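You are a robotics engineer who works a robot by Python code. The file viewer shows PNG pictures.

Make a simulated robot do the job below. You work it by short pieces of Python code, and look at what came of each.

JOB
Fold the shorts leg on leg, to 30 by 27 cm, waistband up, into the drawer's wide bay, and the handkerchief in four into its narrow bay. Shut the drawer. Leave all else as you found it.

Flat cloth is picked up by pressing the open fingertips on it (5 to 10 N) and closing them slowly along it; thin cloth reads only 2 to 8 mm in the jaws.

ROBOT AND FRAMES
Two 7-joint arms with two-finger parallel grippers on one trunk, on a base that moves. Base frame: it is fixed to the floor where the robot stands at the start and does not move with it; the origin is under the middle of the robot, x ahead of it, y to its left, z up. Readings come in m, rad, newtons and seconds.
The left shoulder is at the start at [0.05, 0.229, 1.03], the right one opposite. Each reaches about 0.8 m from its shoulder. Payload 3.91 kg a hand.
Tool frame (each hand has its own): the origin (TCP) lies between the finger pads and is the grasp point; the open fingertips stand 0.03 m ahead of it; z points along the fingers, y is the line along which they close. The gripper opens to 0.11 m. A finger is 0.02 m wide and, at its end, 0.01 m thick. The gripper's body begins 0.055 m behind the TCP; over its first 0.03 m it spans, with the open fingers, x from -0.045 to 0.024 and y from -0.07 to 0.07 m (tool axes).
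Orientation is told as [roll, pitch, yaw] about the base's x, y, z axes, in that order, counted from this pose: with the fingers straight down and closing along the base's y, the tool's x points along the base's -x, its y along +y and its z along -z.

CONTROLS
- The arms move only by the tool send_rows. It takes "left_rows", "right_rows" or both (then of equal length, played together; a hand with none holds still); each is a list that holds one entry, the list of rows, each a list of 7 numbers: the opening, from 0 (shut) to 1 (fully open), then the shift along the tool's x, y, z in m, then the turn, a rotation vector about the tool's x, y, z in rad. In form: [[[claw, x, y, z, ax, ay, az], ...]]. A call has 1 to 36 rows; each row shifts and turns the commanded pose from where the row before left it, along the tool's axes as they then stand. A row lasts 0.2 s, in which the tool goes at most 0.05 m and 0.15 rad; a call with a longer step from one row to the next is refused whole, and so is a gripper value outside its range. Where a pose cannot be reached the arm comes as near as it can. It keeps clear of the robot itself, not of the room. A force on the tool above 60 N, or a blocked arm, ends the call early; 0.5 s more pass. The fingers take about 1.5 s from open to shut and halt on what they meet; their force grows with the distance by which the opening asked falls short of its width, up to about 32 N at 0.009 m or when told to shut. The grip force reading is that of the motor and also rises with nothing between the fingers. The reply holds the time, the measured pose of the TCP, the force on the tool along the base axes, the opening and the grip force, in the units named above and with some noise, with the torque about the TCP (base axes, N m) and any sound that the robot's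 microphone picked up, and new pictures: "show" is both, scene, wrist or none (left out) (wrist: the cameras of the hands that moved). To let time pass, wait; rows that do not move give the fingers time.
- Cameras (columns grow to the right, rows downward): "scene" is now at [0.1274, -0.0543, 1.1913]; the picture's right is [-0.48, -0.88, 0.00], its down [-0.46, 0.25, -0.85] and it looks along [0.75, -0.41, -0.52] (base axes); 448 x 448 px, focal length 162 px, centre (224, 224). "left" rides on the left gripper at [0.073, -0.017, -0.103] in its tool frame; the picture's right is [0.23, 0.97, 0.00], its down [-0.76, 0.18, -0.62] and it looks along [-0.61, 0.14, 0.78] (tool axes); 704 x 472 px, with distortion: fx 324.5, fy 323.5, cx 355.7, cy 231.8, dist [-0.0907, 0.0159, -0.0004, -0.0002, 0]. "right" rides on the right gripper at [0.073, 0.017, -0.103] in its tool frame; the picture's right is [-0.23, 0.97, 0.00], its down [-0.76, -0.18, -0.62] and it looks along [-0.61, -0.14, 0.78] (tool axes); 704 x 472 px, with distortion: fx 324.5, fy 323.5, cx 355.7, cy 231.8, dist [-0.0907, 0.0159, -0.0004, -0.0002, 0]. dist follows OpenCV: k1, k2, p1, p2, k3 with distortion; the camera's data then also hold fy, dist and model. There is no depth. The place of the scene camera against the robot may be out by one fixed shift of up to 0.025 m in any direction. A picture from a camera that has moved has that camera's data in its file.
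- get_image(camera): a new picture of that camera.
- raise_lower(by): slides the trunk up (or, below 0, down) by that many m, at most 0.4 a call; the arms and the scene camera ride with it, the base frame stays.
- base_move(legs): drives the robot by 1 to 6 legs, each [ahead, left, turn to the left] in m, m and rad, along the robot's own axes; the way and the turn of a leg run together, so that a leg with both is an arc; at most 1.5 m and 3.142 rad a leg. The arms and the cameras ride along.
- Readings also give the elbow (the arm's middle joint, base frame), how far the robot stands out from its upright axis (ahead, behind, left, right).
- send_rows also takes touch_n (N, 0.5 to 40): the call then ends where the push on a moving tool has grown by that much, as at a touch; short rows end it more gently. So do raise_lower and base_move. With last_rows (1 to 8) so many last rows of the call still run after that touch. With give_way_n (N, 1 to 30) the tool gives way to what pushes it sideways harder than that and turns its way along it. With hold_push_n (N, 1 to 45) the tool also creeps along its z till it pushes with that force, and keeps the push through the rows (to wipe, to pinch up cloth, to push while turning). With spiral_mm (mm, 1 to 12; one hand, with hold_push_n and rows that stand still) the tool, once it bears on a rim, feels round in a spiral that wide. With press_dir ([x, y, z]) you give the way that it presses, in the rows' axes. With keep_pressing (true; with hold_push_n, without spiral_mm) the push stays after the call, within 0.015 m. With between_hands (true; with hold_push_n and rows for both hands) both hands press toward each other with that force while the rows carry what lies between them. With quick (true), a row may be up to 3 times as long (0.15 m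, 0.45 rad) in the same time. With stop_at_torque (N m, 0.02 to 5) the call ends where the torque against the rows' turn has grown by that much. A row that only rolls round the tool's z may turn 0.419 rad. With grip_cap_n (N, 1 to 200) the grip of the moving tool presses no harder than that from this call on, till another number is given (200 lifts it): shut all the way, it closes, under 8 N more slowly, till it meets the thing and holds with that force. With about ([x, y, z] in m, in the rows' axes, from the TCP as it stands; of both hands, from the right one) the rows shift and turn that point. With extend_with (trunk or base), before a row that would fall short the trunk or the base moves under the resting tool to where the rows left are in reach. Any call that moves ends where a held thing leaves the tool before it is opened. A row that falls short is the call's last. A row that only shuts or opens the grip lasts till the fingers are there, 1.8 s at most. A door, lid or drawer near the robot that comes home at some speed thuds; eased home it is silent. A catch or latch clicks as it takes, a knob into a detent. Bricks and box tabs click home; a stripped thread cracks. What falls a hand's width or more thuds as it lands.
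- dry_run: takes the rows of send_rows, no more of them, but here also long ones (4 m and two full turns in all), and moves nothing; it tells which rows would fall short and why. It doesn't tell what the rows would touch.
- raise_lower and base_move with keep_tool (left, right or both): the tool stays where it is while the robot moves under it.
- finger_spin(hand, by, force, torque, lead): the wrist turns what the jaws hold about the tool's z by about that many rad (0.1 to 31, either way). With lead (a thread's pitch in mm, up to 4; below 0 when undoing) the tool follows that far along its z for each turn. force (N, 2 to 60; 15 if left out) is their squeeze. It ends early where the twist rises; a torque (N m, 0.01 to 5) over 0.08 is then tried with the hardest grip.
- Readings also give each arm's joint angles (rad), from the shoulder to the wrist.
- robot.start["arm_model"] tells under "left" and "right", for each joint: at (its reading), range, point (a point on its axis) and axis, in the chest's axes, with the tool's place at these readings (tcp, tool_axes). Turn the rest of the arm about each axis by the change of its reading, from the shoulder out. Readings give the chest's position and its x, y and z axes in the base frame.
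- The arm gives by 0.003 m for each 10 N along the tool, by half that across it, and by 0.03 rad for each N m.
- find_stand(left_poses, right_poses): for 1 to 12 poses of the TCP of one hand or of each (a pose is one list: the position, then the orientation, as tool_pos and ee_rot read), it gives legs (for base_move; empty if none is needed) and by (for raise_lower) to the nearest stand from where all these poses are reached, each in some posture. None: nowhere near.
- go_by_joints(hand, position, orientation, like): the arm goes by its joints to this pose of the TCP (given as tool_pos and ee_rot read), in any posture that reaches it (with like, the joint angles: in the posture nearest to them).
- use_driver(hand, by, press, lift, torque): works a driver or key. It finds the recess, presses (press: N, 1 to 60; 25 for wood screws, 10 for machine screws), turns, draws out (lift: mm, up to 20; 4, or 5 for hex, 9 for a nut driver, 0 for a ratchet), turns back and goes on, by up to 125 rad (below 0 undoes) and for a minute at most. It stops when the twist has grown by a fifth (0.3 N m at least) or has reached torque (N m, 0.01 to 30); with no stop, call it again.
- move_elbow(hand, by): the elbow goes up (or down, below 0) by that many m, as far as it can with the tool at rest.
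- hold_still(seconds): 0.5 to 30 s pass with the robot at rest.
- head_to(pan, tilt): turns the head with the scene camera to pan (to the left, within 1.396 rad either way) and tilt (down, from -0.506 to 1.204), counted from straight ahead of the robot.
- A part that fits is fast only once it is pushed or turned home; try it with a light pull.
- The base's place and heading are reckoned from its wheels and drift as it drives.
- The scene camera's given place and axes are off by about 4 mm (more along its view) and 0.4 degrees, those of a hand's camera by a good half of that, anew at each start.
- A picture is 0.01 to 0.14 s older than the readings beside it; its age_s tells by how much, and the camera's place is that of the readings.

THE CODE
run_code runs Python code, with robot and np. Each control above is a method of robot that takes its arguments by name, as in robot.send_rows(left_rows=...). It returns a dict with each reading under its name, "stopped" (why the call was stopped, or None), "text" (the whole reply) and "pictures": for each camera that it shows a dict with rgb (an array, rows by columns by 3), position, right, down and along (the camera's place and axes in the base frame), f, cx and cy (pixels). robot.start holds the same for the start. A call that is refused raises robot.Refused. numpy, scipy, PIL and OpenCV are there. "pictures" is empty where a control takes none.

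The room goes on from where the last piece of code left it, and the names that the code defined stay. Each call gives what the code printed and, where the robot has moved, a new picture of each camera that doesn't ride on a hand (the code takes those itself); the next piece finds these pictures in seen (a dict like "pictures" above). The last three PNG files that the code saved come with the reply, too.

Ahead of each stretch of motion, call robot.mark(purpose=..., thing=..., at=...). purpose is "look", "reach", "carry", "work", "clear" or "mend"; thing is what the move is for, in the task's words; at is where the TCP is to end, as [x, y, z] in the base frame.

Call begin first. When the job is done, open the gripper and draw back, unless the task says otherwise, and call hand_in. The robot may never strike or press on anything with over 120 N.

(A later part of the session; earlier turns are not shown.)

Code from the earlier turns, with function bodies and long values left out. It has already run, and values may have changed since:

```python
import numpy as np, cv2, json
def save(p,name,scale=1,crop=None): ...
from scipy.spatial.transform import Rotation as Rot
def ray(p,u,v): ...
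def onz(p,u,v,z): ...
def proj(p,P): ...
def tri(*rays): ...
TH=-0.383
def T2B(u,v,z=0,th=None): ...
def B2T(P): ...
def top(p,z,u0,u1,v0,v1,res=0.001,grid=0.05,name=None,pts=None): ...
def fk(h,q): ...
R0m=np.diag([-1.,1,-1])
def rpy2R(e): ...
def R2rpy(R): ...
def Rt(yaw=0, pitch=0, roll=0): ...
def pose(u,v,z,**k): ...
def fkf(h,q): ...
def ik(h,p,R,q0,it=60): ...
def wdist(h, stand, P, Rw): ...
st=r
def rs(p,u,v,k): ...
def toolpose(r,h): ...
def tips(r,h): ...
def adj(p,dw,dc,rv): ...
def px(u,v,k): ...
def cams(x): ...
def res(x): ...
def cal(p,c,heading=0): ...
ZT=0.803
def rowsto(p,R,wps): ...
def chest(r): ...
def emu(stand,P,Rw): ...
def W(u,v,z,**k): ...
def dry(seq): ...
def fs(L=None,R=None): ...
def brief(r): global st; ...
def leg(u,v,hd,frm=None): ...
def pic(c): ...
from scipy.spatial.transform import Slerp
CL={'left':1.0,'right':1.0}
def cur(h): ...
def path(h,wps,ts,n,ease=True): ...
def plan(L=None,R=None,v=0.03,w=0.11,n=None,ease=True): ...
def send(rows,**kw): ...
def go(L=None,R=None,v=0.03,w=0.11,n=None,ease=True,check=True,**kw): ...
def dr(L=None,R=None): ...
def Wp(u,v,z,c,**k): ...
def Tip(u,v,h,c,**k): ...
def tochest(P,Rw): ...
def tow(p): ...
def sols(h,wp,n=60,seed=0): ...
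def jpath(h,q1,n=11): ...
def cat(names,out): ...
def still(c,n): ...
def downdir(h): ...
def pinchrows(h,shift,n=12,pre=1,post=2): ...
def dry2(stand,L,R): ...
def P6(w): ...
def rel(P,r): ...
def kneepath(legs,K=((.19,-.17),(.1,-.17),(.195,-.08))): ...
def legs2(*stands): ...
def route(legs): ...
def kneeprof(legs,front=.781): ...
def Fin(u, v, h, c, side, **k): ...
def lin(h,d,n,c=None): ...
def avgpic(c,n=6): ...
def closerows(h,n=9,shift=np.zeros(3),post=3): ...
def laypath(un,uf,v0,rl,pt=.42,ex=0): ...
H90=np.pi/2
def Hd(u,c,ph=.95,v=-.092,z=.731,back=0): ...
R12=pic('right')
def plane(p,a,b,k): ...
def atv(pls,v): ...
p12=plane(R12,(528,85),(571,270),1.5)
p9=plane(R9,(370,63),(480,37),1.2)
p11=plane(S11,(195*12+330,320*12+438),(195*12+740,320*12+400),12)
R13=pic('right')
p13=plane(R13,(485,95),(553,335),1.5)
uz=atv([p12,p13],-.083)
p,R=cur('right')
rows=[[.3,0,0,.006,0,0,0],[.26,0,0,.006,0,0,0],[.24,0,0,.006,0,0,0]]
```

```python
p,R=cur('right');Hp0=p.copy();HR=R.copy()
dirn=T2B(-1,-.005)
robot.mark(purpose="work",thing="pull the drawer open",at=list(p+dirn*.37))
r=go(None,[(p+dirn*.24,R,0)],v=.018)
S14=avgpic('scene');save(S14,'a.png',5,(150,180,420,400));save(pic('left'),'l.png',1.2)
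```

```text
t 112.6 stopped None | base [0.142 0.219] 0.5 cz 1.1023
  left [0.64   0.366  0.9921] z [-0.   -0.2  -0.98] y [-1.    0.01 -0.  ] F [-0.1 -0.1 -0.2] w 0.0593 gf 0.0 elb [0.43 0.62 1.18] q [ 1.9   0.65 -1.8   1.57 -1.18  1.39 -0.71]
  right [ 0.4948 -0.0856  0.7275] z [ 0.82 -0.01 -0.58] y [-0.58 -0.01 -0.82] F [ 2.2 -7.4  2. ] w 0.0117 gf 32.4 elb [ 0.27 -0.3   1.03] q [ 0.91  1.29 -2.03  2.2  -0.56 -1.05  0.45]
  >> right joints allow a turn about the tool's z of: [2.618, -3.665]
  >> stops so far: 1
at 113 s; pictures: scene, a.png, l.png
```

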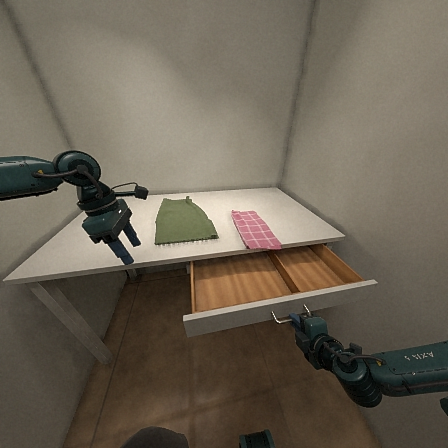

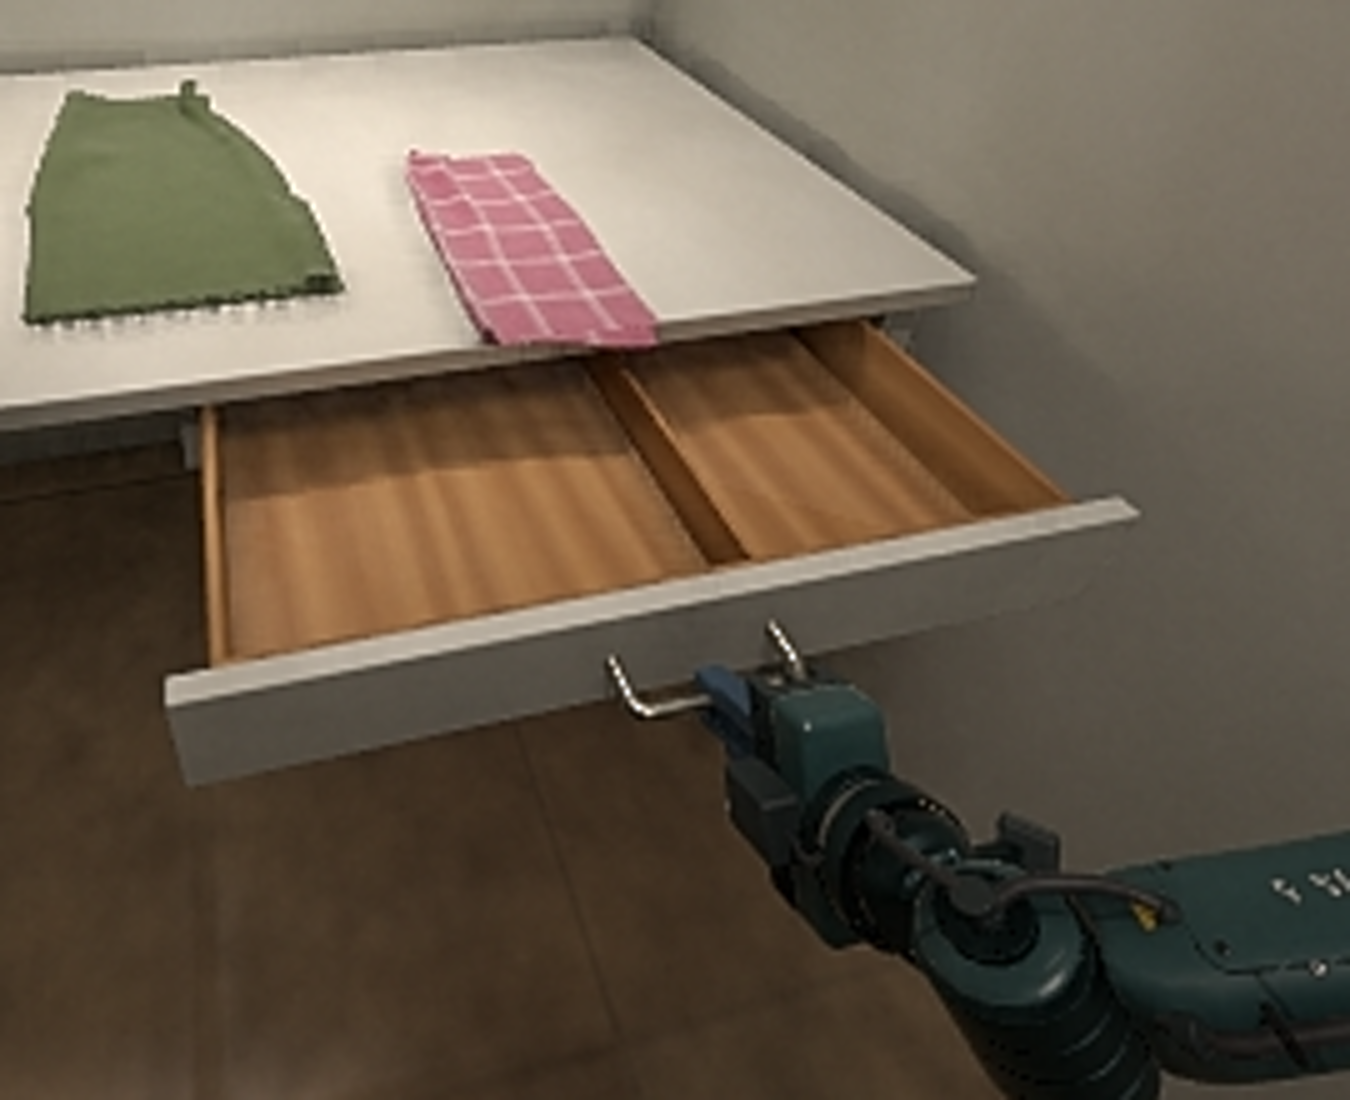

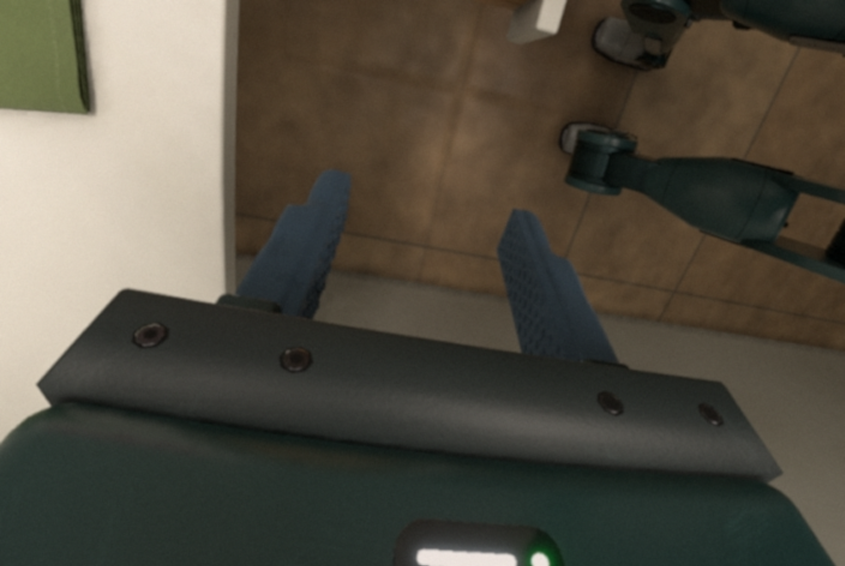

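```python
L14=avgpic('left',3);t=L14['rgb'];save((255*(t/255)**.6).astype('u1'),'l.png',4,(400,0,704,260))
def sp(a,b): return (150+a/5-.4,180+b/5-.4)
for nm,a in(('front top L',(165,706)),('front top L in',(167,677)),('front top R',(1140,515)),('front top R in',(1118,497))):
    print(nm,B2T(onz(S14,*sp(*a),.773)))
for z in(.76,.75):
  print(z,[B2T(onz(S14,*sp(*a),z)).round(3)[:2] for a in((228,660),(218,410),(750,560),(620,365),(1060,500),(863,322))])
for z in(.69,.68):
  print(z,[B2T(onz(S14,*sp(*a),z)).round(3)[:2] for a in((710,565),(588,368),(975,520),(790,332))])
X_,e=tri(ray(S14,256,434),rs(L14,640,15,1.2));print(rel(X_,st),e)
top(S14,.755,0.45,0.9,-0.5,0.35,res=0.0008,name='t.png')
```

```text
front top L [0.5449 0.2597 0.773 ]
front top L in [0.5617 0.2589 0.773 ]
front top R [ 0.5488 -0.4217  0.773 ]
front top R in [ 0.5649 -0.4214  0.773 ]
0.76 [array([0.573, 0.224]), array([0.791, 0.223]), array([ 0.576, -0.135]), array([ 0.78 , -0.136]), array([ 0.579, -0.393]), array([ 0.794, -0.395])]
0.75 [array([0.579, 0.225]), array([0.802, 0.224]), array([ 0.582, -0.141]), array([ 0.79 , -0.142]), array([ 0.585, -0.404]), array([ 0.804, -0.407])]
0.69 [array([ 0.62 , -0.147]), array([ 0.853, -0.147]), array([ 0.618, -0.387]), array([ 0.867, -0.388])]
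0.68 [array([ 0.626, -0.153]), array([ 0.864, -0.153]), array([ 0.624, -0.397]), array([ 0.877, -0.398])]
[ 0.1921 -0.1125  0.4458] [0.029606773231593508, 0.02960677323159349]
at 113 s; pictures: l.png, t.png
```

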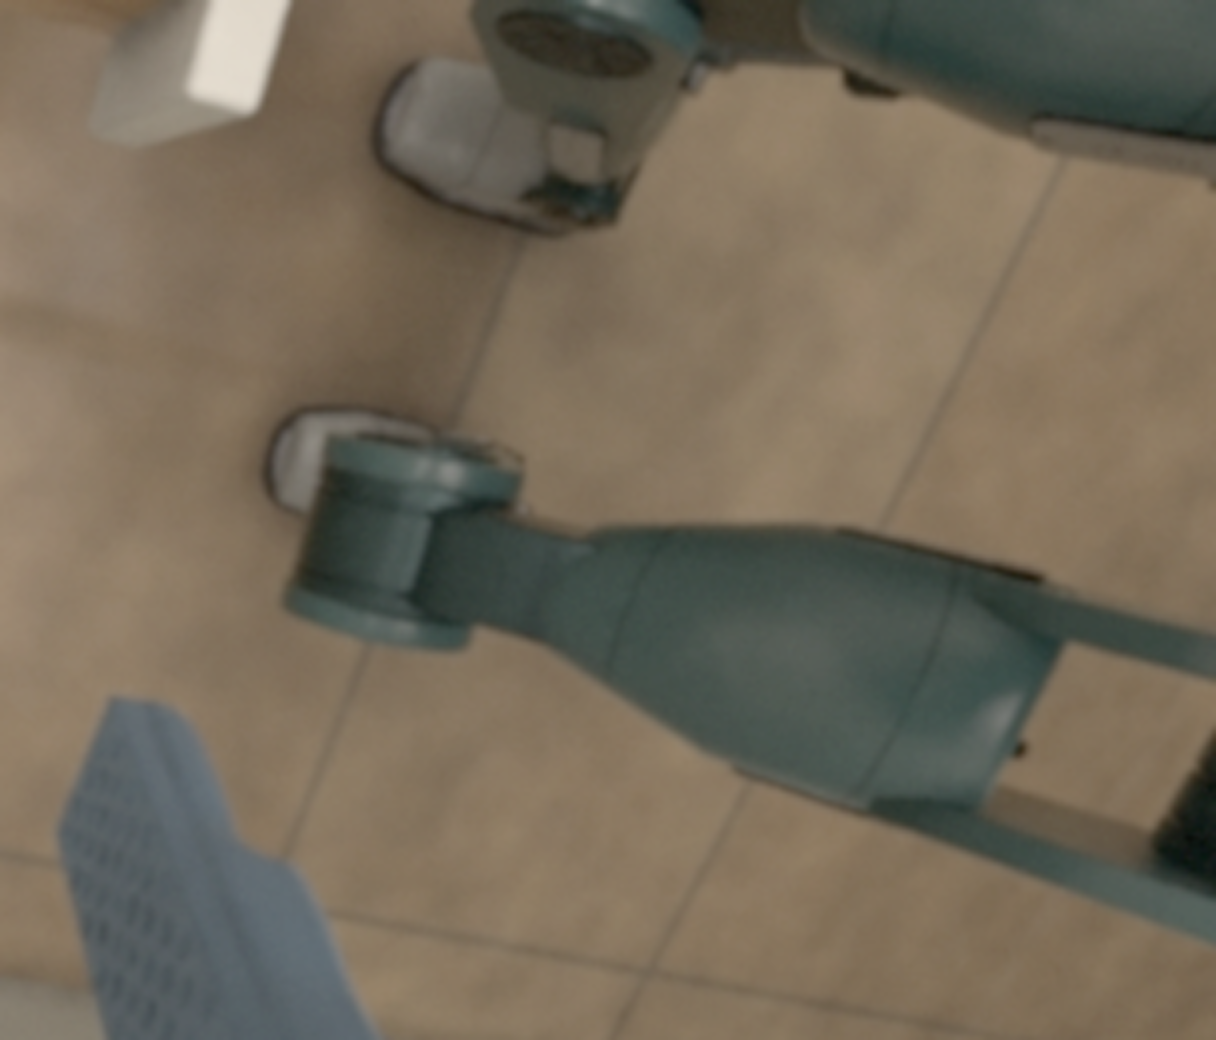

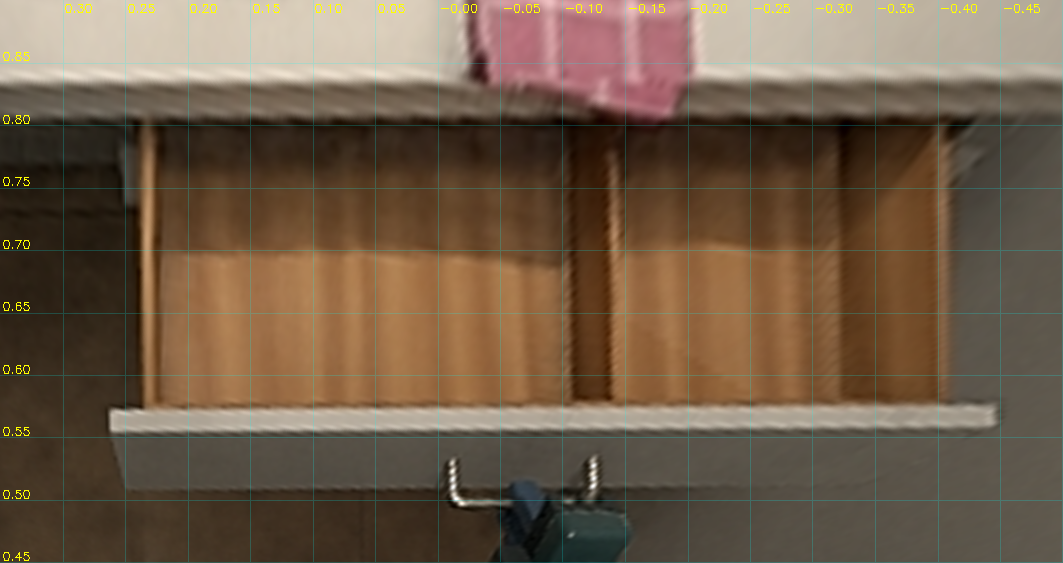

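```python
p,R=cur('right')
d=T2B(-.135,-.0025,-.0005)
rows={'right_rows':[lin('right',d,14)]}
print(robot.dry_run(**rows)['text'])
r=send(rows,touch_n=12)
S14=avgpic('scene');save(S14,'a.png',4,(150,180,448,448))
```

```text
every row is in reach
t 118.3 stopped None | base [0.142 0.219] 0.5 cz 1.1027
  left [0.64   0.3662 0.9922] z [-0.   -0.2  -0.98] y [-1.    0.01 -0.  ] F [ 0.   0.  -0.1] w 0.0593 gf 0.0 elb [0.43 0.62 1.18] q [ 1.9   0.65 -1.8   1.57 -1.18  1.39 -0.71]
  right [ 0.3612 -0.0877  0.7286] z [ 0.82 -0.01 -0.58] y [-0.58 -0.01 -0.82] F [ 2.9 -6.3  3.7] w 0.0117 gf 31.7 elb [ 0.23 -0.31  1.03] q [ 0.58  1.38 -2.15  2.34 -0.99 -1.3   0.59]
  >> right joints allow a turn about the tool's z of: [2.443, -3.665]
  >> stops so far: 1
at 118 s; pictures: scene, a.png
```

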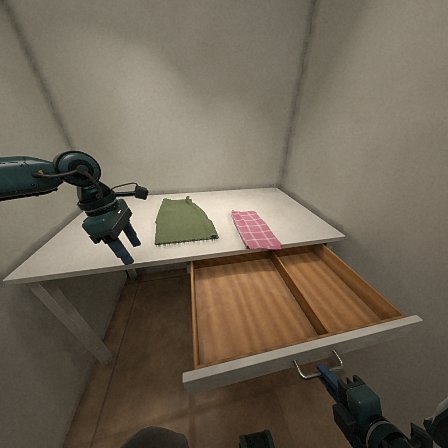

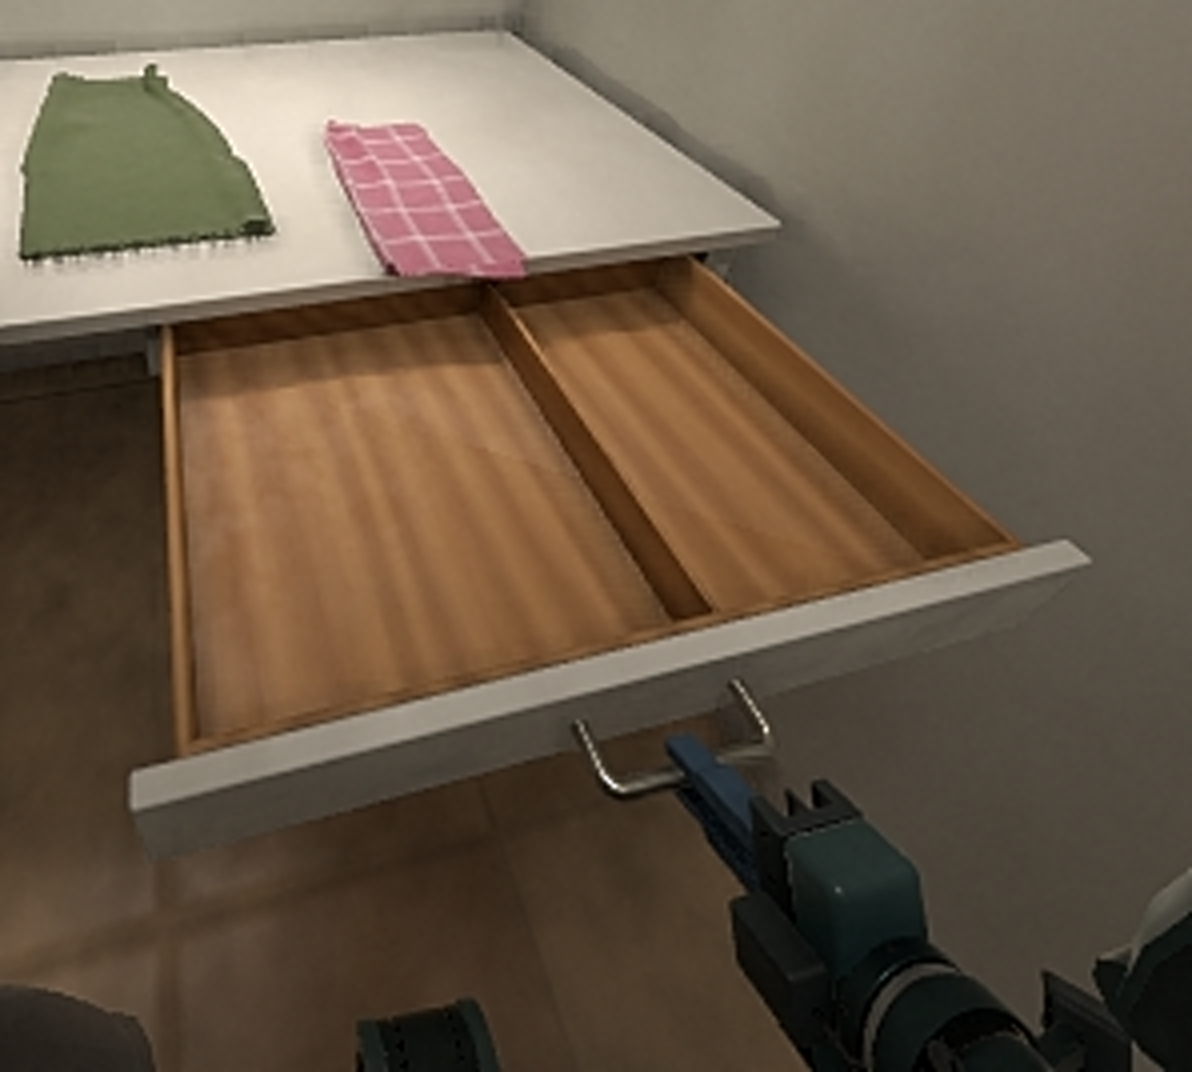

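```python
def Rg(yaw,tilt=0,lean=0):
    # yaw about vertical; tilt about the closing axis (>0: wrist to the robot's left at yaw 90); lean about the ridge (>0: wrist toward the robot at yaw 90)
    Rz=Rot.from_euler('z',TH+yaw-H90).as_matrix()
    return Rz@Rot.from_euler('y',-lean).as_matrix()@Rot.from_euler('x',-tilt).as_matrix()@Rot.from_euler('z',H90).as_matrix()@R0m
def G(u,v,z,c,yaw=H90,tilt=0,lean=0):
    R=Rg(yaw,tilt,lean);return (T2B(u,v,z)-.03*R[:,2],R,c)
outline=np.array([(0.868,.096),(0.868,.382),(1.05,.408),(1.342,.410),(1.342,.26),(1.352,.216),(1.305,.214),(1.2,.16),(1.12,.135),(1.055,.127),(1.035,.112)])
def foldsize(th,u0,O=outline):
    ax=np.array([np.cos(th),np.sin(th)]);la=np.array([-np.sin(th),np.cos(th)]);d=(O-np.array([u0,.275]))@ax;l=(O-np.array([u0,.275]))@la
    return round(l.max()-l.min(),3),round(-d.min(),3),round(d.max(),3),l.min().round(3),l.max().round(3)
for th in(5,6.5,8): print(th,[foldsize(np.radians(th),u0) for u0 in(1.11,1.118)])
Y=H90+np.radians(6.5)
cz=st['chest position'][2]
SB=(.59,.52,0,cz)
print(dry2(SB,[G(1.105,.378,ZT+.1,0,Y,.35),G(1.105,.378,ZT,0,Y,.35),G(1.08,.378,ZT+.3,0,Y,.35)],[G(1.128,.178,ZT+.1,0,Y),G(1.128,.178,ZT,0,Y),G(1.10,.178,ZT+.3,0,Y)]))
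```

```text
5 [(np.float64(0.295), np.float64(0.257), np.float64(0.243), np.float64(-0.157), np.float64(0.138)), (np.float64(0.295), np.float64(0.265), np.float64(0.235), np.float64(-0.157), np.float64(0.138))]
6.5 [(np.float64(0.292), np.float64(0.261), np.float64(0.246), np.float64(-0.153), np.float64(0.139)), (np.float64(0.292), np.float64(0.269), np.float64(0.238), np.float64(-0.153), np.float64(0.14))]
8 [(np.float64(0.291), np.float64(0.265), np.float64(0.249), np.float64(-0.151), np.float64(0.14)), (np.float64(0.291), np.float64(0.272), np.float64(0.241), np.float64(-0.15), np.float64(0.141))]
every row is in reach
at 118 s; pictures: scene
```

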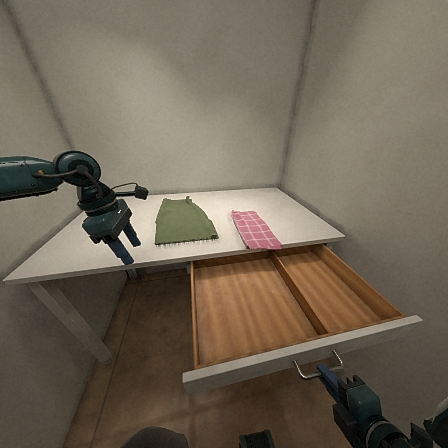

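```python
Y=H90+np.radians(4.5)
p,R=cur('right')
Lh=emu(SB,*G(1.10,.378,ZT+.12,0,Y,.35)[:2])+(.6,);Rh=emu(SB,*G(1.115,.178,ZT+.12,0,Y)[:2])+(.6,)
pl,Rl=cur('left')
def mix(a,b,t,c): return (a[0]+(b[0]-a[0])*t,Slerp([0,1],Rot.from_matrix([a[1],b[1]]))(t).as_matrix(),c)
robot.mark(purpose="clear",thing="drawer handle",at=list(p-.03*R[:,2]))
r=send({'right_rows':still(.3,1)})
Rw=[(p-.025*R[:,2]+np.array([0,0,.005]),R,.3),G(.39,-.11,.84,.4,Y,0,.7),G(.52,-.12,.90,.5,Y,0,.3),Rh]
Lw=[mix((pl,Rl),Lh,t,.55) for t in(.05,.3,.6)]+[Lh]
rows=plan(Lw,Rw);t=robot.dry_run(**rows)['text'];print(t)
if 'every row' in t:
    robot.mark(purpose="reach",thing="shorts, both ends of the cross fold",at=list(G(1.128,.178,ZT,0,Y)[0]))
    send(rows)
    brief(robot.base_move(legs=legs2((.16,.52,0),(.45,.52,0))))
    S15=avgpic('scene');top(S15,.77,0.35,1.4,-0.45,0.92,res=0.0012,name='t.png')
```

```text
t 119.3 stopped None | base [0.142 0.219] 0.5 cz 1.1027
  left [0.6399 0.3664 0.9922] z [-0.   -0.2  -0.98] y [-1.    0.01 -0.  ] F [ 0.   0.  -0.1] w 0.0593 gf 0.1 elb [0.43 0.62 1.18] q [ 1.9   0.65 -1.8   1.57 -1.18  1.39 -0.71]
  right [ 0.361  -0.0876  0.7287] z [ 0.82 -0.01 -0.58] y [-0.58 -0.01 -0.82] F [-0.1 -0.1 -0.2] w 0.0328 gf 0.1 elb [ 0.23 -0.31  1.03] q [ 0.58  1.38 -2.15  2.34 -0.99 -1.3   0.59]
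  >> right joints allow a turn about the tool's z of: [2.443, -3.665]
  >> stops so far: 1
right hand would fall short: row 3, 4, 5, 6, 7, 8, 9, 10, 11, 12, 13, 14, 15, 16 (row 3: joint 4 at its end (1 is at the shoulder); short by 0.008 m and 0.017 rad; another posture of the arm reaches the last pose; with extend_with the robot looks for a place from which the rows are in reach)
at 119 s; pictures: scene
```

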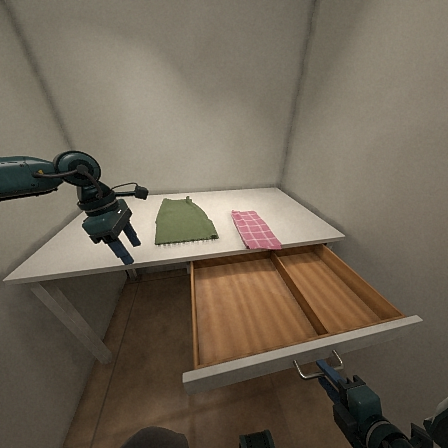

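```python
p,R=cur('right')
for w1,w2 in((G(.375,-.15,.79,.4,Y,0,.6),G(.48,-.16,.87,.5,Y,0,.15)),(G(.375,-.19,.79,.4,Y,0,.6),G(.48,-.19,.87,.5,Y,0,.15)),(G(.37,-.17,.785,.4,Y,0,.4),G(.48,-.16,.85,.5,Y,0,0))):
    Rw=[(p-.022*R[:,2]+T2B(0,-.004,0),R,.3),w1,w2,Rh]
    rows=plan(Lw,Rw);t=robot.dry_run(**rows)['text'];print(t[:250])
    if 'every row' in t: break
```

```text
right hand would fall short: row 4, 5, 6, 7, 8, 9, 10, 11, 12, 13, 14, 15, 16 (row 4: joint 4 at its end (1 is at the shoulder); short by 0.032 m and 0.105 rad; another posture of the arm reaches the last pose; with extend_with the robot looks for a 
every row is in reach
at 119 s; pictures: scene
```

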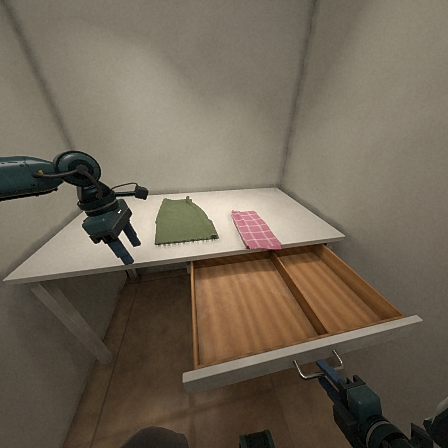

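```python
Rw=[(p-.027*R[:,2]+T2B(0,-.01,0),R,.3),G(.37,-.2,.79,.4,Y,0,.6),G(.48,-.19,.87,.5,Y,0,.15),Rh]
rows=plan(Lw,Rw);t=robot.dry_run(**rows)['text'];print(t)
if 'every row' in t:
    robot.mark(purpose="reach",thing="shorts, both ends of the cross fold",at=list(G(1.128,.178,ZT,0,Y)[0]))
    send(rows)
    brief(robot.base_move(legs=legs2((.17,.52,0))))
    S15=avgpic('scene');top(S15,.77,0.35,1.4,-0.45,0.92,res=0.0012,name='t.png')
    print(st['stands out'])
```

```text
every row is in reach
t 125.3 stopped None | base [0.142 0.219] 0.5 cz 1.1028
  left [0.6539 0.0892 0.9523] z [ 0.03 -0.34 -0.94] y [-1.   -0.09 -0.  ] F [ 0.2  0.4 -0.3] w 0.0659 gf 0.1 elb [0.49 0.41 1.15] q [ 1.74 -0.06 -1.75  1.07 -1.2   1.17 -0.42]
  right [ 0.6701 -0.1178  0.9487] z [-0.01  0.01 -1.  ] y [-1.   -0.09  0.  ] F [-0.  -0.2  0. ] w 0.0647 gf 0.1 elb [ 0.4  -0.2   1.24] q [-0.91  2.45  0.56  1.41 -0.93  1.19  1.82]
  >> left joints allow a turn about the tool's z of: [2.618, -3.84]
  >> right joints allow a turn about the tool's z of: [1.222, -4.887]
  >> stops so far: 1
t 128.9 stopped None | base [0.167 0.517] -0.2 cz 1.1027
  left [0.6811 0.3811 0.9522] z [ 0.03 -0.34 -0.94] y [-1.   -0.08 -0.  ] F [0.4 0.1 0.1] w 0.0659 gf 0.0 elb [0.53 0.71 1.15] q [ 1.74 -0.06 -1.75  1.07 -1.2   1.17 -0.42]
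  right [0.6947 0.173  0.9484] z [-0.01  0.01 -1.  ] y [-1.   -0.08  0.  ] F [-0.1 -0.3 -0.2] w 0.0647 gf 0.0 elb [0.42 0.1  1.24] q [-0.91  2.44  0.56  1.41 -0.94  1.18  1.82]
  >> stops so far: 1
[0.58, 0.3, 0.3, 0.49]
at 129 s; pictures: scene, t.png
```

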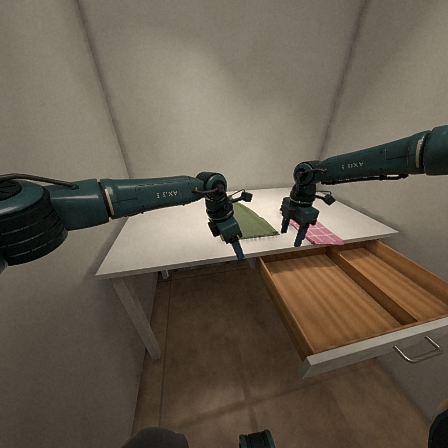

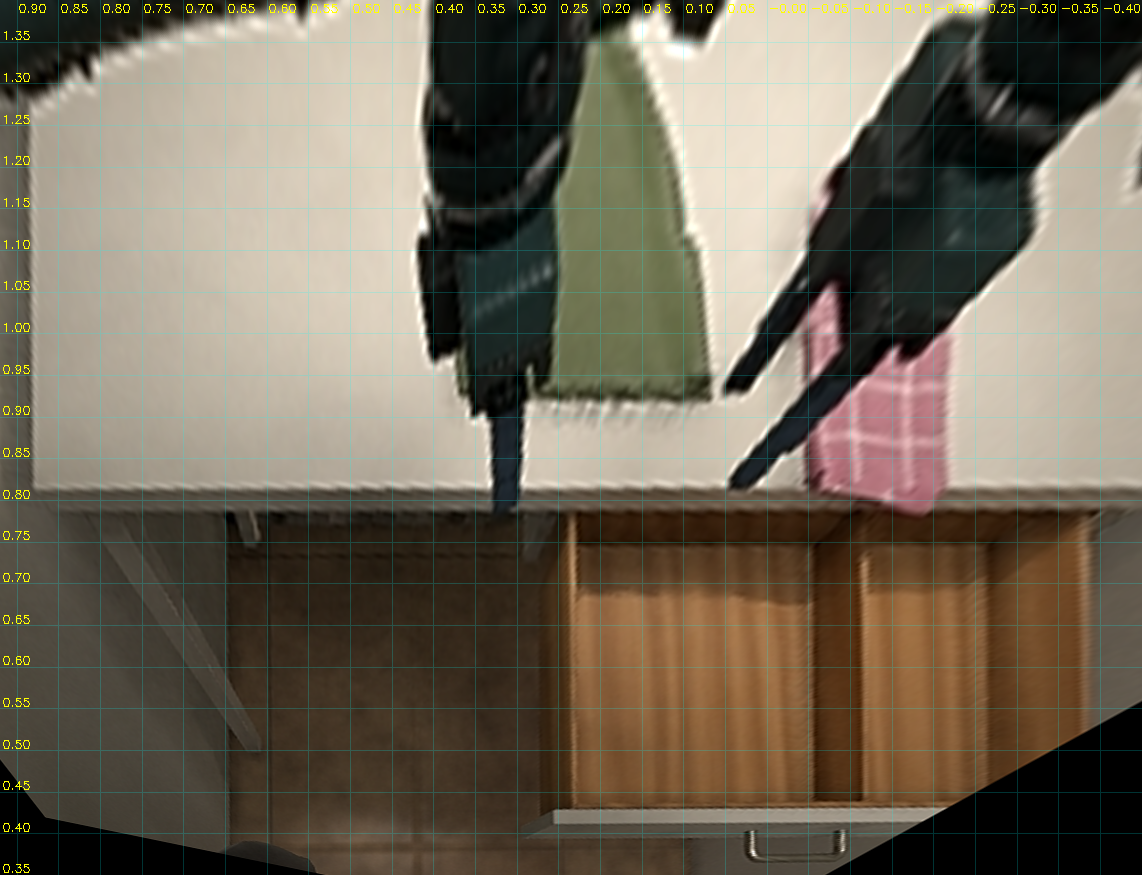

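```python
cz=st['chest position'][2]
def multi(seq):
    L=[emu(sd,l[0],l[1])+(0.,) for sd,l,r_ in seq];Rr=[emu(sd,r_[0],r_[1])+(0.,) for sd,l,r_ in seq]
    return dr(L,Rr)[:420]
SB=(.59,.52,0,cz)
for SC in((.2,.30,0,cz),(.22,.33,0,cz),(.24,.36,0,cz)):
  seq=[(SB,G(1.114,.378,ZT,0,Y,.35),G(1.13,.178,ZT,0,Y)),(SB,G(1.105,.378,ZT+.15,0,Y,.35),G(1.12,.178,ZT+.15,0,Y)),(SB,G(1.09,.378,ZT+.27,0,Y,.35),G(1.09,.178,ZT+.27,0,Y)),
   (SC,G(.765,.157,.95,0,H90,.25),G(.765,-.043,.95,0,H90)),(SC,G(.65,.157,.82,0,H90,.15,.1),G(.65,-.043,.82,0,H90,0,.1)),(SC,G(.52,.157,.705,0,H90,.1,.15),G(.52,-.043,.705,0,H90,0,.15))]
  print(SC,multi(seq))
```

```text
(0.2, 0.3, 0, 1.1027) every row is in reach
(0.22, 0.33, 0, 1.1027) every row is in reach
(0.24, 0.36, 0, 1.1027) left hand would fall short: row 4 (row 4: joint 2 at its end (1 is at the shoulder); short by 0.018 m and 0.017 rad; another posture of the arm reaches the last pose; with extend_with the robot looks for a place from which the rows are in reach)
at 129 s; pictures: scene
```

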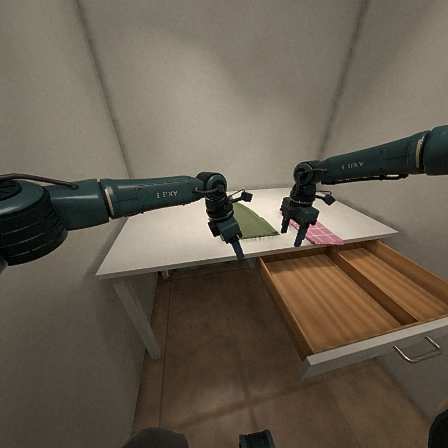

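```python
brief(robot.base_move(legs=legs2((.585,.52,0))))
S16=avgpic('scene');L16=avgpic('left',2);R16=avgpic('right',2)
top(S16,ZT+.003,0.8,1.42,0.03,0.48,res=0.0009,name='ts.png');top(L16,ZT+.003,0.8,1.42,0.03,0.48,res=0.0009,name='tl.png');top(R16,ZT,0.8,1.42,0.03,0.48,res=0.0009,name='tr.png');cat(['ts.png','tl.png','tr.png'],'t.png')
save(L16,'l.png',1.2);save(R16,'r.png',1.2)
```

```text
t 131.6 stopped None | base [0.588 0.521] -0.1 cz 1.1029
  left [1.0958 0.386  0.9525] z [ 0.03 -0.34 -0.94] y [-1.   -0.08 -0.  ] F [0.1 0.4 0.6] w 0.0659 gf 0.1 elb [0.94 0.71 1.15] q [ 1.74 -0.06 -1.75  1.07 -1.2   1.17 -0.42]
  right [1.1096 0.1783 0.9485] z [-0.    0.01 -1.  ] y [-1.   -0.08  0.  ] F [-0.1 -0.  -0.1] w 0.0647 gf 0.1 elb [0.84 0.1  1.24] q [-0.91  2.44  0.56  1.41 -0.93  1.18  1.82]
  >> stops so far: 1
at 132 s; pictures: scene, t.png, l.png, r.png
```

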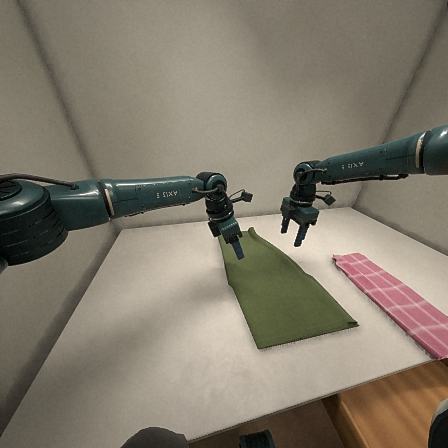

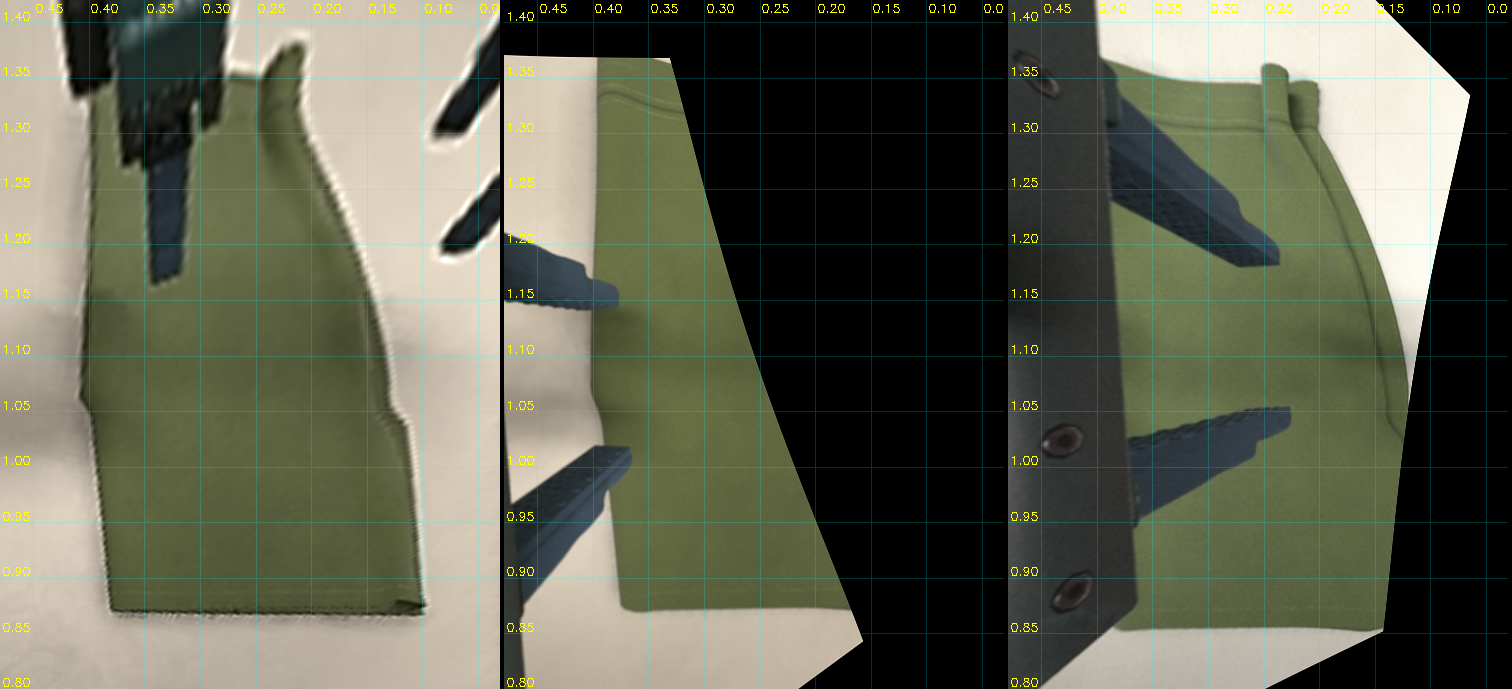

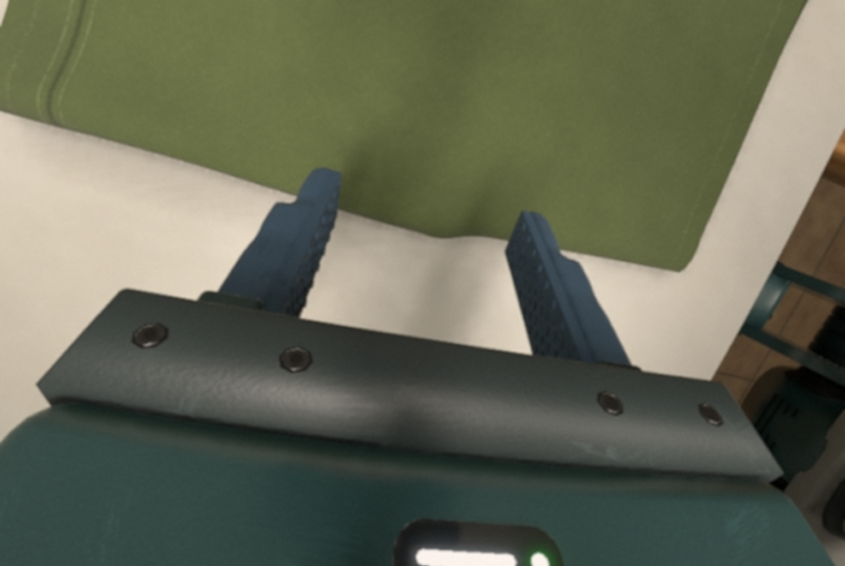

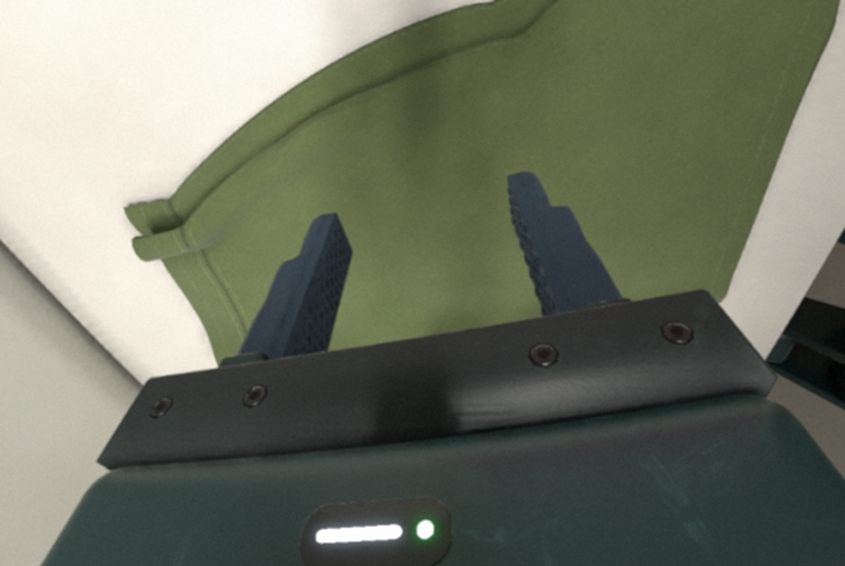

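```python
r=go([G(1.113,.369,ZT+.04,.6,Y,.3),G(1.114,.369,ZT+.012,.6,Y,.3)],[G(1.126,.176,ZT+.035,.6,Y),G(1.127,.176,ZT+.006,.6,Y)],v=.015)
def pdir():
    pd=np.array(downdir('left'))+np.array(downdir('right'));return list(map(float,pd/np.linalg.norm(pd)))
r=send({'left_rows':still(.6,6),'right_rows':still(.6,6)},hold_push_n=8,press_dir=pdir())
save(pic('left'),'l.png',1.2);save(pic('right'),'r.png',1.2)
```

```text
t 134.4 stopped None | base [0.589 0.521] -0.1 cz 1.102
  left [1.114  0.378  0.8428] z [ 0.02 -0.29 -0.96] y [-1.   -0.08 -0.  ] F [0.  0.  0.3] w 0.0651 gf 0.1 elb [0.94 0.67 1.09] q [ 1.53 -0.19 -1.84  0.83 -1.27  1.09 -0.53]
  right [1.1272 0.1762 0.8388] z [ 0.  0. -1.] y [-1.   -0.08 -0.  ] F [ 0.   0.  -0.3] w 0.0647 gf 0.0 elb [0.88 0.12 1.19] q [-1.15  2.53  0.5   1.3  -0.91  0.96  1.78]
  >> left joints allow a turn about the tool's z of: [2.443, -3.665]
  >> right joints allow a turn about the tool's z of: [1.222, -4.712]
  >> stops so far: 1
t 135.6 stopped None | base [0.589 0.521] -0.1 cz 1.1021
  left [1.1134 0.3762 0.836 ] z [ 0.03 -0.29 -0.96] y [-1.   -0.08 -0.  ] F [-0.2  1.1  6.1] w 0.0651 gf 0.0 elb [0.94 0.67 1.08] q [ 1.52 -0.2  -1.84  0.82 -1.27  1.08 -0.54]
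  right [1.127  0.1774 0.8316] z [ 0.01  0.   -1.  ] y [-1.   -0.08 -0.01] F [ 1.1 -1.1  4.7] w 0.0647 gf 0.4 elb [0.88 0.12 1.19] q [-1.17  2.53  0.5   1.3  -0.91  0.94  1.78]
  >> right hand out of reach, approached as far as the arm can: row 4 (row 4: joint 1, 2 at its end (1 is at the shoulder); short by 0.0 m and 0.0 rad)
  >> left joints allow a turn about the tool's z of: [2.443, -3.665]
  >> right joints allow a turn about the tool's z of: [1.222, -4.712]
  >> stops so far: 1
at 136 s; pictures: scene, l.png, r.png
```

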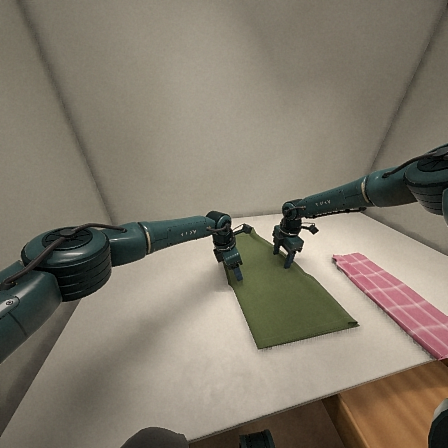

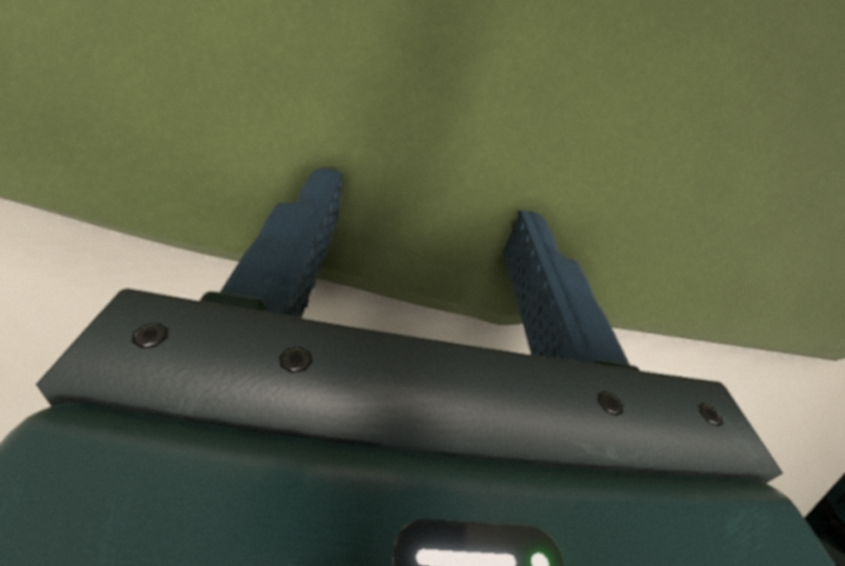

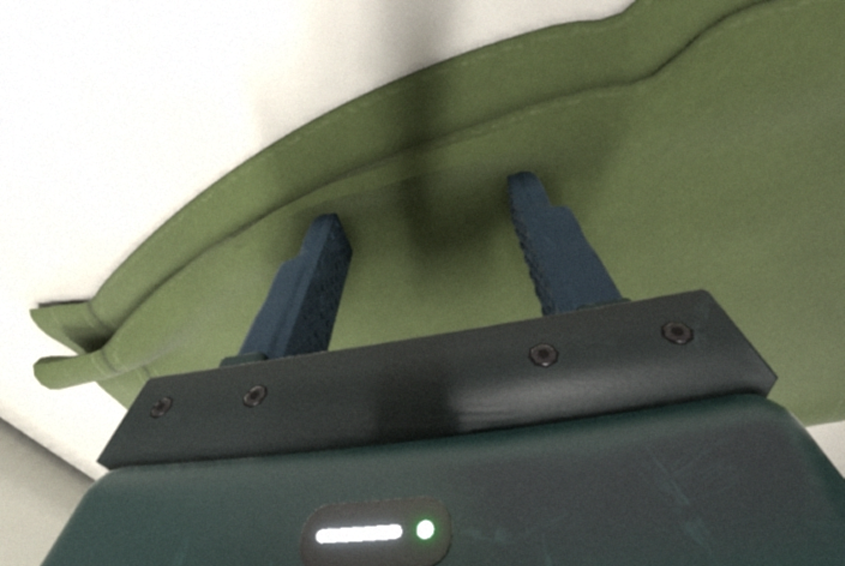

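```python
p,R=cur('right');tp=B2T(p+.03*R[:,2])
robot.mark(purpose="work",thing="shorts, pinch the cross fold",at=list(p))
r=go(None,[G(tp[0],tp[1],tp[2]+.0005,.6,Y,-.2)],n=4,check=False)
pdL=np.array(downdir('left'));pdR=np.array(downdir('right'));print(pdL,pdR)
r=send({'left_rows':still(.6,3),'right_rows':still(.6,3)},hold_push_n=8,press_dir=pdir())
```

```text
t 136.4 stopped None | base [0.589 0.521] -0.1 cz 1.1021
  left [1.1134 0.3764 0.8359] z [ 0.03 -0.29 -0.96] y [-1.   -0.08 -0.01] F [-0.9  0.8  6.9] w 0.0651 gf 0.0 elb [0.94 0.67 1.08] q [ 1.52 -0.2  -1.84  0.82 -1.28  1.08 -0.54]
  right [1.127  0.1731 0.8324] z [-0.01  0.16 -0.99] y [-1.   -0.08 -0.  ] F [1.  0.1 4.3] w 0.0647 gf 0.1 elb [0.88 0.13 1.19] q [-1.15  2.56  0.37  1.22 -0.54  0.91  1.49]
  >> right joints allow a turn about the tool's z of: [1.396, -4.363]
  >> stops so far: 1
[-0.2955  0.0067  0.9553] [0.1564 0.004  0.9877]
t 137.4 stopped None | base [0.589 0.521] -0.1 cz 1.1022
  left [1.1134 0.3762 0.8359] z [ 0.03 -0.29 -0.96] y [-1.   -0.08 -0.01] F [-0.8  0.6  7.2] w 0.0651 gf 0.1 elb [0.93 0.67 1.08] q [ 1.52 -0.2  -1.84  0.82 -1.28  1.08 -0.54]
  right [1.1265 0.1739 0.8317] z [-0.01  0.15 -0.99] y [-1.   -0.08 -0.  ] F [ 2.1 -1.3  7.5] w 0.0647 gf 0.1 elb [0.88 0.13 1.19] q [-1.15  2.56  0.36  1.23 -0.55  0.91  1.49]
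  >> left joints allow a turn about the tool's z of: [2.443, -3.665]
  >> right joints allow a turn about the tool's z of: [1.396, -4.363]
  >> stops so far: 1
at 137 s; pictures: scene
```

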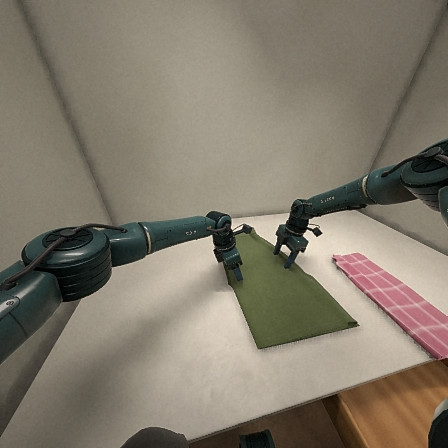

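```python
def closerows(h,n=9,shift=np.zeros(3),post=3,end=.125):
    c0=CL[h];d=cur(h)[1].T@shift
    rows=[[float(c)]+list(map(float,d/n))+[0,0,0] for c in np.linspace(c0,end,n+1)[1:]]
    return [rows+[[0.,0,0,0,0,0,0] for _ in range(post)]]
r=send({'left_rows':closerows('left',11,end=.17),'right_rows':closerows('right',11,end=.17)},hold_push_n=8,press_dir=pdir())
save(pic('left'),'l.png',1.2);save(pic('right'),'r.png',1.2);save(avgpic('scene'),'a.png',5,(190,180,390,380))
```

```text
t 143.0 stopped None | base [0.589 0.521] -0.1 cz 1.1021
  left [1.1136 0.3756 0.8366] z [ 0.03 -0.3  -0.95] y [-1.   -0.08 -0.01] F [1.4 0.  8.3] w 0.0094 gf 32.2 elb [0.94 0.67 1.08] q [ 1.52 -0.2  -1.84  0.82 -1.28  1.07 -0.53]
  right [1.1256 0.1744 0.8322] z [-0.01  0.16 -0.99] y [-1.   -0.08 -0.  ] F [0.6 0.4 8.2] w 0.0086 gf 31.3 elb [0.88 0.13 1.19] q [-1.15  2.56  0.36  1.23 -0.54  0.9   1.49]
  >> left joints allow a turn about the tool's z of: [2.443, -3.665]
  >> right joints allow a turn about the tool's z of: [1.396, -4.363]
  >> stops so far: 1
at 143 s; pictures: scene, l.png, r.png, a.png
```

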